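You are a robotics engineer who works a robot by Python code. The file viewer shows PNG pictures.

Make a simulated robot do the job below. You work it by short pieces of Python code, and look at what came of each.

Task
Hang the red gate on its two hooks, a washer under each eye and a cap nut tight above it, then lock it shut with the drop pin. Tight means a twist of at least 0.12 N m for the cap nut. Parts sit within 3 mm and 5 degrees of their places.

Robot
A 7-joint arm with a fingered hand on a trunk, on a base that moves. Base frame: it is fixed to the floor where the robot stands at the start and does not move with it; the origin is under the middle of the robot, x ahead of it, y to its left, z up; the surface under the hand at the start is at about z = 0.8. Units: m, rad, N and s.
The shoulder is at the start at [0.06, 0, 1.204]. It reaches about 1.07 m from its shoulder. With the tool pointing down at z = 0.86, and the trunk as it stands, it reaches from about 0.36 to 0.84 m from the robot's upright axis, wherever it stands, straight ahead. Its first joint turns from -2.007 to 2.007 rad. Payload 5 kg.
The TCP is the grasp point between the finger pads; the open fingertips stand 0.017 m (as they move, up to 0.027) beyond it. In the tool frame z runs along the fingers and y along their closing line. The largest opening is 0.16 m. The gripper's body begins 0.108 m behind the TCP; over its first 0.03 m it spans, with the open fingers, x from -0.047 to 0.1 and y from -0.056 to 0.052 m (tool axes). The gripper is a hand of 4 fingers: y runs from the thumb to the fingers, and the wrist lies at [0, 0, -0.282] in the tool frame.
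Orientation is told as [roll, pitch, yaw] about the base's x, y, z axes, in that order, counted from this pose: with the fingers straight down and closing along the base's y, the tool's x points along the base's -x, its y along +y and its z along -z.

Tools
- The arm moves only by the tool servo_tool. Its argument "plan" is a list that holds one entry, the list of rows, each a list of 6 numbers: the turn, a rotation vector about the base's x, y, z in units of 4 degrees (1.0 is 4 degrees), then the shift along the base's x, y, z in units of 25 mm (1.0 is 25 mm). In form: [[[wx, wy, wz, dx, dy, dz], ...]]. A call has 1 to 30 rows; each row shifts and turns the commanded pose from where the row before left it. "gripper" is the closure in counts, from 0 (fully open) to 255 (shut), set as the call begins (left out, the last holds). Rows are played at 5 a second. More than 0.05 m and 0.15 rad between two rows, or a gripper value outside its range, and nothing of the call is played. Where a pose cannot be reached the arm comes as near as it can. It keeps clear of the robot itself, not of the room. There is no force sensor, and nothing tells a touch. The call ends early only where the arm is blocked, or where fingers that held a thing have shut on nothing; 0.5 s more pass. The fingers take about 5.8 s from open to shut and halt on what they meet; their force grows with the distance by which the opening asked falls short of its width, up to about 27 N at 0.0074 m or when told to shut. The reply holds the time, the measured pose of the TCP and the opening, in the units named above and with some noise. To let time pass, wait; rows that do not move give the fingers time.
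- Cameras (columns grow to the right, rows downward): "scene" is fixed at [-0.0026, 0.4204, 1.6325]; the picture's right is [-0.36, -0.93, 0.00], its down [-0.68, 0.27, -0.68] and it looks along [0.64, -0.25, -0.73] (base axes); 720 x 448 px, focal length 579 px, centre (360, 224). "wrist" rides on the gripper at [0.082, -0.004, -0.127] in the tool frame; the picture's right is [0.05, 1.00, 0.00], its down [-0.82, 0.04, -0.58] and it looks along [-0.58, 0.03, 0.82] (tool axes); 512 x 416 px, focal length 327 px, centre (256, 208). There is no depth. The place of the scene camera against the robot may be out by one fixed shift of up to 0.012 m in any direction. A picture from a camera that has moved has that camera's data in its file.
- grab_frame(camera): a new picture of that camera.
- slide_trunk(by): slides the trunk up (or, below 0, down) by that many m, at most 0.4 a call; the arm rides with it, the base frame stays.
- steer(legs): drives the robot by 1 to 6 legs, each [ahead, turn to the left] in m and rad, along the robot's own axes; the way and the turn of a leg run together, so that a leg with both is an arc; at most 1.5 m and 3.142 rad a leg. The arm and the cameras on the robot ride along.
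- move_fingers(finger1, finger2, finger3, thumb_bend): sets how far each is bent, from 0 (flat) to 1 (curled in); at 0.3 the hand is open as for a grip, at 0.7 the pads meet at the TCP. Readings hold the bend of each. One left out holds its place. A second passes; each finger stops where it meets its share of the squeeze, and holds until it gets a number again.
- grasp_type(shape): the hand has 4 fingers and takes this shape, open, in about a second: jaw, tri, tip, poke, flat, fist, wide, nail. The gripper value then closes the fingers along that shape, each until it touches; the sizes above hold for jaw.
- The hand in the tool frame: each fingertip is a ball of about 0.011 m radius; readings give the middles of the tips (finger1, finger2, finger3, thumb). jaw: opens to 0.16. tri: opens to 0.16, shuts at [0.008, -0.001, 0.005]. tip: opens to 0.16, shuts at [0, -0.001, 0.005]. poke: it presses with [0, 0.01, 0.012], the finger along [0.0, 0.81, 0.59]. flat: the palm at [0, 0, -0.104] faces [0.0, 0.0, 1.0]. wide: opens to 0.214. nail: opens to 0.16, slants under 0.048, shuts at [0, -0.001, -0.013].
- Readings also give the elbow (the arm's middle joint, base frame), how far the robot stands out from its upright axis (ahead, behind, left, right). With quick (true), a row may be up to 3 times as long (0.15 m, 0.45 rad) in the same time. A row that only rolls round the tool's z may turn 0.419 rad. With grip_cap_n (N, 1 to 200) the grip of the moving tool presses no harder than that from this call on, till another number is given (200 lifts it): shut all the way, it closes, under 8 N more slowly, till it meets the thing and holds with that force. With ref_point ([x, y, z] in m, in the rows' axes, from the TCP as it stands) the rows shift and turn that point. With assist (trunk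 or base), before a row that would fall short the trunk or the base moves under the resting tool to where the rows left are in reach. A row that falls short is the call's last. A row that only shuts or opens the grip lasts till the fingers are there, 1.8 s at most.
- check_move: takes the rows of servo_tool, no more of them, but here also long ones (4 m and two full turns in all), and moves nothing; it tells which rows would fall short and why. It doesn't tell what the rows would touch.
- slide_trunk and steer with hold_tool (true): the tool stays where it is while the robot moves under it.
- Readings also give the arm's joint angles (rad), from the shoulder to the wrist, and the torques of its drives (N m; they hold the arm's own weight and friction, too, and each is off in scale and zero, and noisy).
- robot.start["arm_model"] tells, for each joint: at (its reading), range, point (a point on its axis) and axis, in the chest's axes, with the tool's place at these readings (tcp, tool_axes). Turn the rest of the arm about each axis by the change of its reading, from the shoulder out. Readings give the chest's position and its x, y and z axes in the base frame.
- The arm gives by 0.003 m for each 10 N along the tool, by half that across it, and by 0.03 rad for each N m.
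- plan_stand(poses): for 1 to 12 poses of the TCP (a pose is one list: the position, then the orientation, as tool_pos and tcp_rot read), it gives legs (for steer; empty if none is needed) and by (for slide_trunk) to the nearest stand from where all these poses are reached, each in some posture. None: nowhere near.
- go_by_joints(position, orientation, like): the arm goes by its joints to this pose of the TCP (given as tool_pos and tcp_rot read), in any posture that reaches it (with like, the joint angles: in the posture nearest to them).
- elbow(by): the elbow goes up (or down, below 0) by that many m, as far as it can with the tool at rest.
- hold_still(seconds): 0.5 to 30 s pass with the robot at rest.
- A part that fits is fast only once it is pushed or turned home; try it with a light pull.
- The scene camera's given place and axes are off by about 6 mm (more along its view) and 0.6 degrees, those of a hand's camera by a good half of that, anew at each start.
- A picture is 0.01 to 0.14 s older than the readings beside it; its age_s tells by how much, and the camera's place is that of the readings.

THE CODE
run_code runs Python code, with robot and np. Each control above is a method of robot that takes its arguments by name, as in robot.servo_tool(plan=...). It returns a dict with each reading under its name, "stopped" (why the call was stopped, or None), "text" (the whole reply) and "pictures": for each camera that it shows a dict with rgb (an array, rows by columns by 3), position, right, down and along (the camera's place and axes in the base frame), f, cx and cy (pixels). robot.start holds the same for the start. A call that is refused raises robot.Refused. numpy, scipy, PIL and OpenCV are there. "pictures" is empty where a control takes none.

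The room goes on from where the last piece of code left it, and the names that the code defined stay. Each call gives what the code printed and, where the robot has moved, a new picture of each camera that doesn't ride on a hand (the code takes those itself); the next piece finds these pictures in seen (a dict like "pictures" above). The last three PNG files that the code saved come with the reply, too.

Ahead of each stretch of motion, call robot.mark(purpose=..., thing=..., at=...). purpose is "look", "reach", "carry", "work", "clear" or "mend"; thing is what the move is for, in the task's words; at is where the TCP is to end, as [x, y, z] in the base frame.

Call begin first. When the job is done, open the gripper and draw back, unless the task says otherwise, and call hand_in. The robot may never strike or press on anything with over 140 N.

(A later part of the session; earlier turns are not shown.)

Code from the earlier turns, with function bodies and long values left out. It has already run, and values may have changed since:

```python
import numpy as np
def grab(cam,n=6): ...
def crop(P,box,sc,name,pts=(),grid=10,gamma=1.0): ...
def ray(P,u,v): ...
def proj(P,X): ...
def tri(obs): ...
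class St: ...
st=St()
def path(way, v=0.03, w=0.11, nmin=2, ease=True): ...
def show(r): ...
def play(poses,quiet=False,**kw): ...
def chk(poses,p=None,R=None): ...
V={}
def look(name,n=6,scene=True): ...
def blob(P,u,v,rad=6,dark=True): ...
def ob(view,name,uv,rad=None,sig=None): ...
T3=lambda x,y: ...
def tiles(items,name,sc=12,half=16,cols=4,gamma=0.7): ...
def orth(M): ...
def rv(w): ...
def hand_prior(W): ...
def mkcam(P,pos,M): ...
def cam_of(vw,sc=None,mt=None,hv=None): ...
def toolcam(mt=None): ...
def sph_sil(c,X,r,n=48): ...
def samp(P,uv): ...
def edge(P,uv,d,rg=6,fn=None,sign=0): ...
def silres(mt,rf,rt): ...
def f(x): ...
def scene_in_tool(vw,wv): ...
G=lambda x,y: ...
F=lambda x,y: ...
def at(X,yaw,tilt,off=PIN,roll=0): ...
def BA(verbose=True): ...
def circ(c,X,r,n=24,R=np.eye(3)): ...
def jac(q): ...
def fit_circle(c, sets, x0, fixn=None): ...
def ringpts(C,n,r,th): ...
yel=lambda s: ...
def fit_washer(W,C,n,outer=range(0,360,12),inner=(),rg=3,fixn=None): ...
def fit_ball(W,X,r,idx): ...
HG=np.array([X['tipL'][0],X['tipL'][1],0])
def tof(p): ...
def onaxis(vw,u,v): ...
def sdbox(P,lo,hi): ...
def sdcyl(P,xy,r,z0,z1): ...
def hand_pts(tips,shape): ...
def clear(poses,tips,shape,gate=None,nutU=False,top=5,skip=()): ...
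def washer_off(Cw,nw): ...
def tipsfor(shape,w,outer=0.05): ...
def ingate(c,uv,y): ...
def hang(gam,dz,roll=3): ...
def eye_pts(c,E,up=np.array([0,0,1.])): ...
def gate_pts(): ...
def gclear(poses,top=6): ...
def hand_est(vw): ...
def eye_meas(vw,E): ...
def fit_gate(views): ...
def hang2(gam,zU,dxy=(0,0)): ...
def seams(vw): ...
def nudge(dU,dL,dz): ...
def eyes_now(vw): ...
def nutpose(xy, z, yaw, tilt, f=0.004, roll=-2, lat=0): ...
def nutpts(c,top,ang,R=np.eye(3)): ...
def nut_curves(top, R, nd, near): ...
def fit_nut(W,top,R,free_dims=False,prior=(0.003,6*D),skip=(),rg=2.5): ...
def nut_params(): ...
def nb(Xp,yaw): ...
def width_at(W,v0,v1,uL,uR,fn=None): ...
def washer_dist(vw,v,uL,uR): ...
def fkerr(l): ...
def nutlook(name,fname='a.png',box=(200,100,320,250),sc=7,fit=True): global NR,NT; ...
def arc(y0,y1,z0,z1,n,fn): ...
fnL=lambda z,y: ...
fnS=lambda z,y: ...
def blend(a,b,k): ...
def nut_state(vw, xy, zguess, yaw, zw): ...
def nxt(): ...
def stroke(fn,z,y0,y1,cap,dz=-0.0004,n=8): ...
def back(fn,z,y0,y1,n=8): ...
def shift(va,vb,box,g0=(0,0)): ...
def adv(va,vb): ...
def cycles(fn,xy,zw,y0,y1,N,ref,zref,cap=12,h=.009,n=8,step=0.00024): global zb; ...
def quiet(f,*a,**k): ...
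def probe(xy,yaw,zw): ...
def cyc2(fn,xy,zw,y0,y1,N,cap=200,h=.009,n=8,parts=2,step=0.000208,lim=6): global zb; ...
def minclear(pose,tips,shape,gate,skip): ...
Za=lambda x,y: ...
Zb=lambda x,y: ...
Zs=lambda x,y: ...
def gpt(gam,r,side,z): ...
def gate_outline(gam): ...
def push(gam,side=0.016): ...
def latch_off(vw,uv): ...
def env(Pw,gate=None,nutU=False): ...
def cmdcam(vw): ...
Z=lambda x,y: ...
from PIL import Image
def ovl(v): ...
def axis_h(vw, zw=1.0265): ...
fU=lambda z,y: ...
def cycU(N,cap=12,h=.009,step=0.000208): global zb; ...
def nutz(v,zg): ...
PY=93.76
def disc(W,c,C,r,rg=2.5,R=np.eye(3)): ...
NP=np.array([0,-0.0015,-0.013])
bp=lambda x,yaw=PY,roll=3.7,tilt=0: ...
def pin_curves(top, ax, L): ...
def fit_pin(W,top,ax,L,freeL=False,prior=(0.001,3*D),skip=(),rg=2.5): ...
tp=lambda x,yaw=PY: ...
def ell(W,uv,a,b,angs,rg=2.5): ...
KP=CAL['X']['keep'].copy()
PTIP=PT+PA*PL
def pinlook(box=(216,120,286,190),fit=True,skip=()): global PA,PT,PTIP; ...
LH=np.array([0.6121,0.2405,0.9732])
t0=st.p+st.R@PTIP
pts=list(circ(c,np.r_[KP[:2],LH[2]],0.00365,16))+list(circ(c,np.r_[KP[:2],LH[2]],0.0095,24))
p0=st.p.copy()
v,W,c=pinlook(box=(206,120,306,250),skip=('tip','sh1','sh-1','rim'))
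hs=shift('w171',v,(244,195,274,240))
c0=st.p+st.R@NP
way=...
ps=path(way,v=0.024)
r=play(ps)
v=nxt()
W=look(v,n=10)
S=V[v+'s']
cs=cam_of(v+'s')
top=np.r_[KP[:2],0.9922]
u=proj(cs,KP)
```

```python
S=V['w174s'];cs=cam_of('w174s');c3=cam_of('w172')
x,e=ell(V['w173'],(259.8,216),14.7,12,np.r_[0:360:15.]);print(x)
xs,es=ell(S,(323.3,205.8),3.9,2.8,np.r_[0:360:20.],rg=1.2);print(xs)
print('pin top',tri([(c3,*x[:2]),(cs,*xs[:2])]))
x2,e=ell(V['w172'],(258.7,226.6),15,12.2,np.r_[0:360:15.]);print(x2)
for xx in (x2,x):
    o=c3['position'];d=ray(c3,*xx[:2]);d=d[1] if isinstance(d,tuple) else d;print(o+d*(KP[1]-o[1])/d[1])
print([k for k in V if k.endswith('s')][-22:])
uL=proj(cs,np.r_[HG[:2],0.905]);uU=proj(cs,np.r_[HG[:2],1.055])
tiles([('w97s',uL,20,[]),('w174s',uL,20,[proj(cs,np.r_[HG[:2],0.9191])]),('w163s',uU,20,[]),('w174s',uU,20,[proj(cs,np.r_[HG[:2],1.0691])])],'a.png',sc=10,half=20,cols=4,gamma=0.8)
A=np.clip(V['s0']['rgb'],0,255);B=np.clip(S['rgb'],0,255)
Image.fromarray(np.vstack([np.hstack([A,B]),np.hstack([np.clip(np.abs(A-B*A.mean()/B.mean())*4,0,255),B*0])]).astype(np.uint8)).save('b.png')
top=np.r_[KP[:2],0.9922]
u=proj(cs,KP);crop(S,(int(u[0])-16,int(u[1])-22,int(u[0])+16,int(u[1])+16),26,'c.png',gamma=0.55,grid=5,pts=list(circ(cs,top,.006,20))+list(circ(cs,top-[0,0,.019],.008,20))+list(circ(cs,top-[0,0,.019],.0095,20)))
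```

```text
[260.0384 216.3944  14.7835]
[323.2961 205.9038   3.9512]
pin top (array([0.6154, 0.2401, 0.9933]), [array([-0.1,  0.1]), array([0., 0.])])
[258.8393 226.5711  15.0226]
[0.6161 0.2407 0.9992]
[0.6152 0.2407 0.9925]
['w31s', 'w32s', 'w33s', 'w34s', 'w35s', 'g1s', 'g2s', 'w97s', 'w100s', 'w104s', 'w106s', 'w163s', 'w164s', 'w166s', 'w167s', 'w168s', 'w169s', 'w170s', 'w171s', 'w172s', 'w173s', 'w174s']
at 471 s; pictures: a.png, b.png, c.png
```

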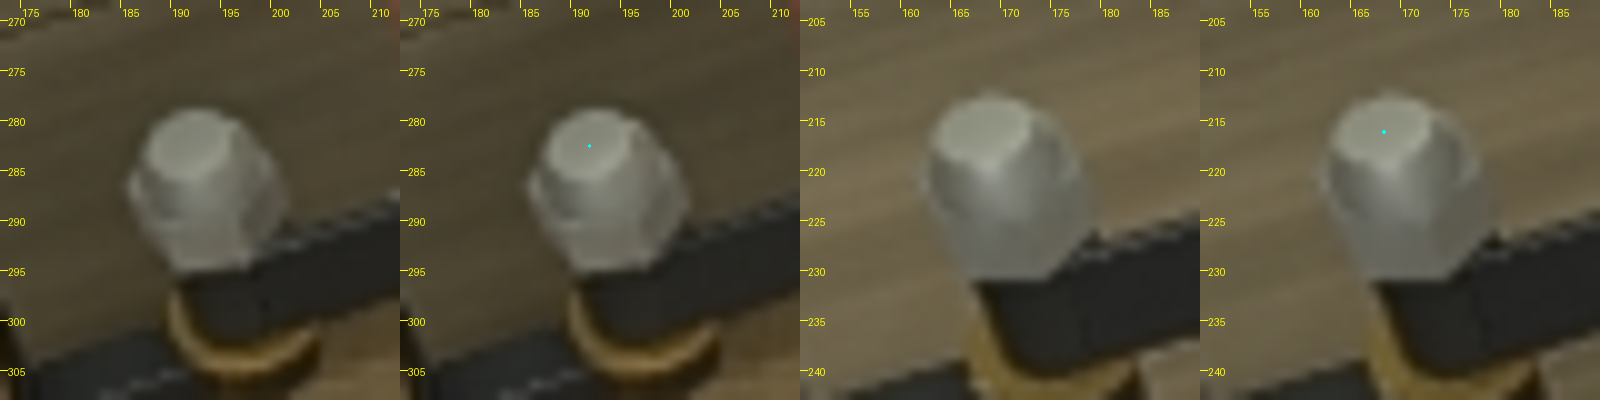

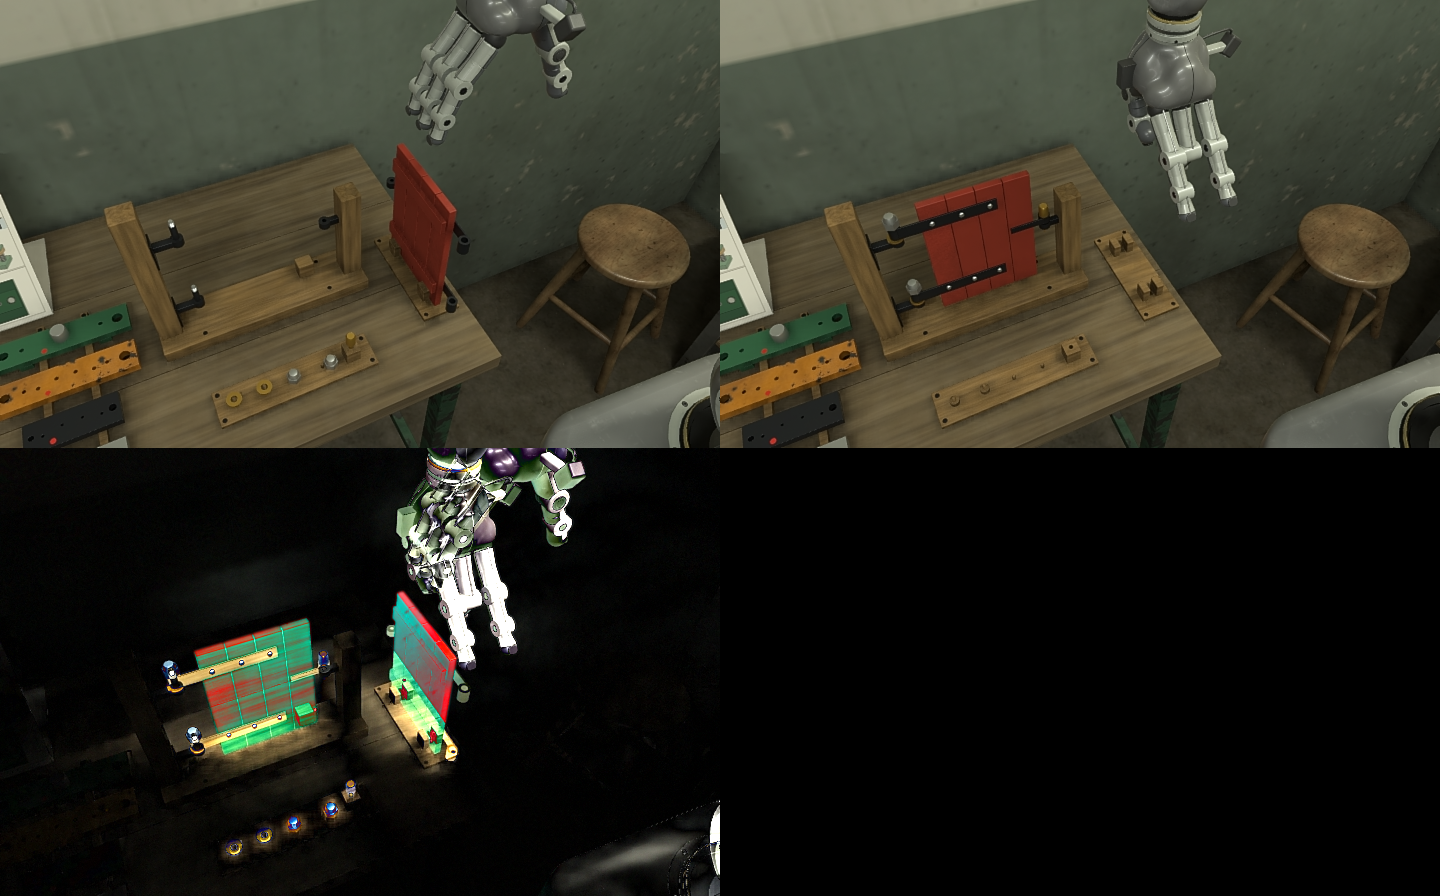

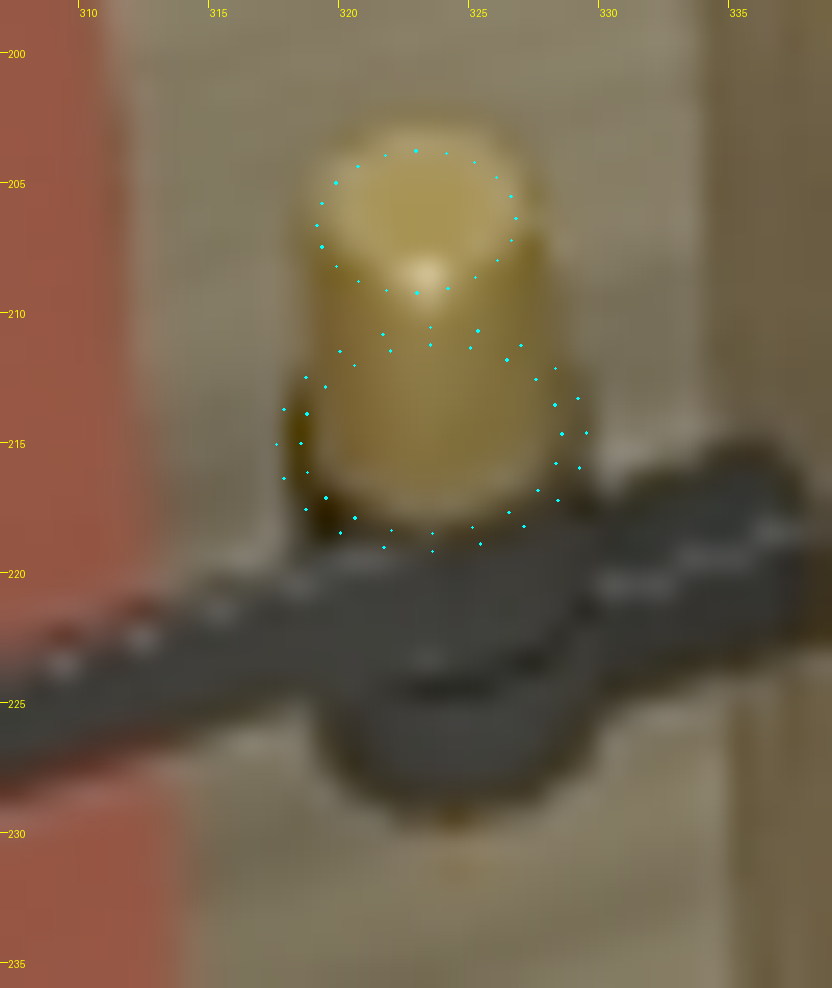

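```python
robot.mark(purpose='clear',thing='drop pin',at=list(map(float,st.p)))
r=robot.grasp_type(shape='jaw');print(r['grip_width'],r['stopped'],r['tool_pos'])
V['end']=grab('scene',8)
print('pin',shift('w174s','end',(315,198,333,232)),'gate',shift('w174s','end',(255,175,300,235)))
```

```text
0.1592 None [0.5291, 0.1002, 1.1262]
pin [ 0.0032 -0.0051] gate [ 0.0023 -0.0007]
at 472 s; pictures: scene
```

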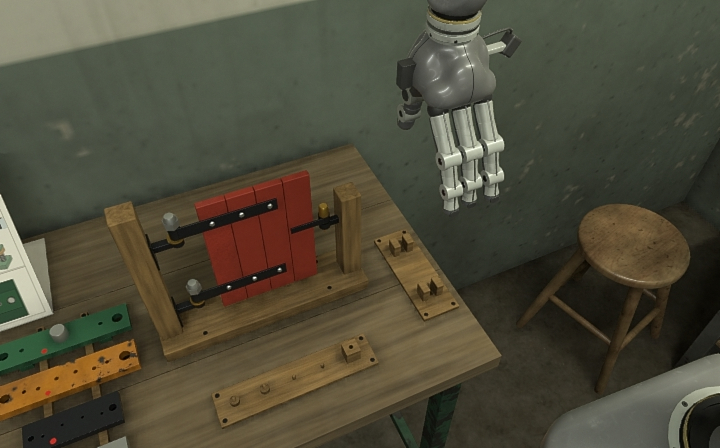

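Request:
hand_in()

```text
Handed in.
```

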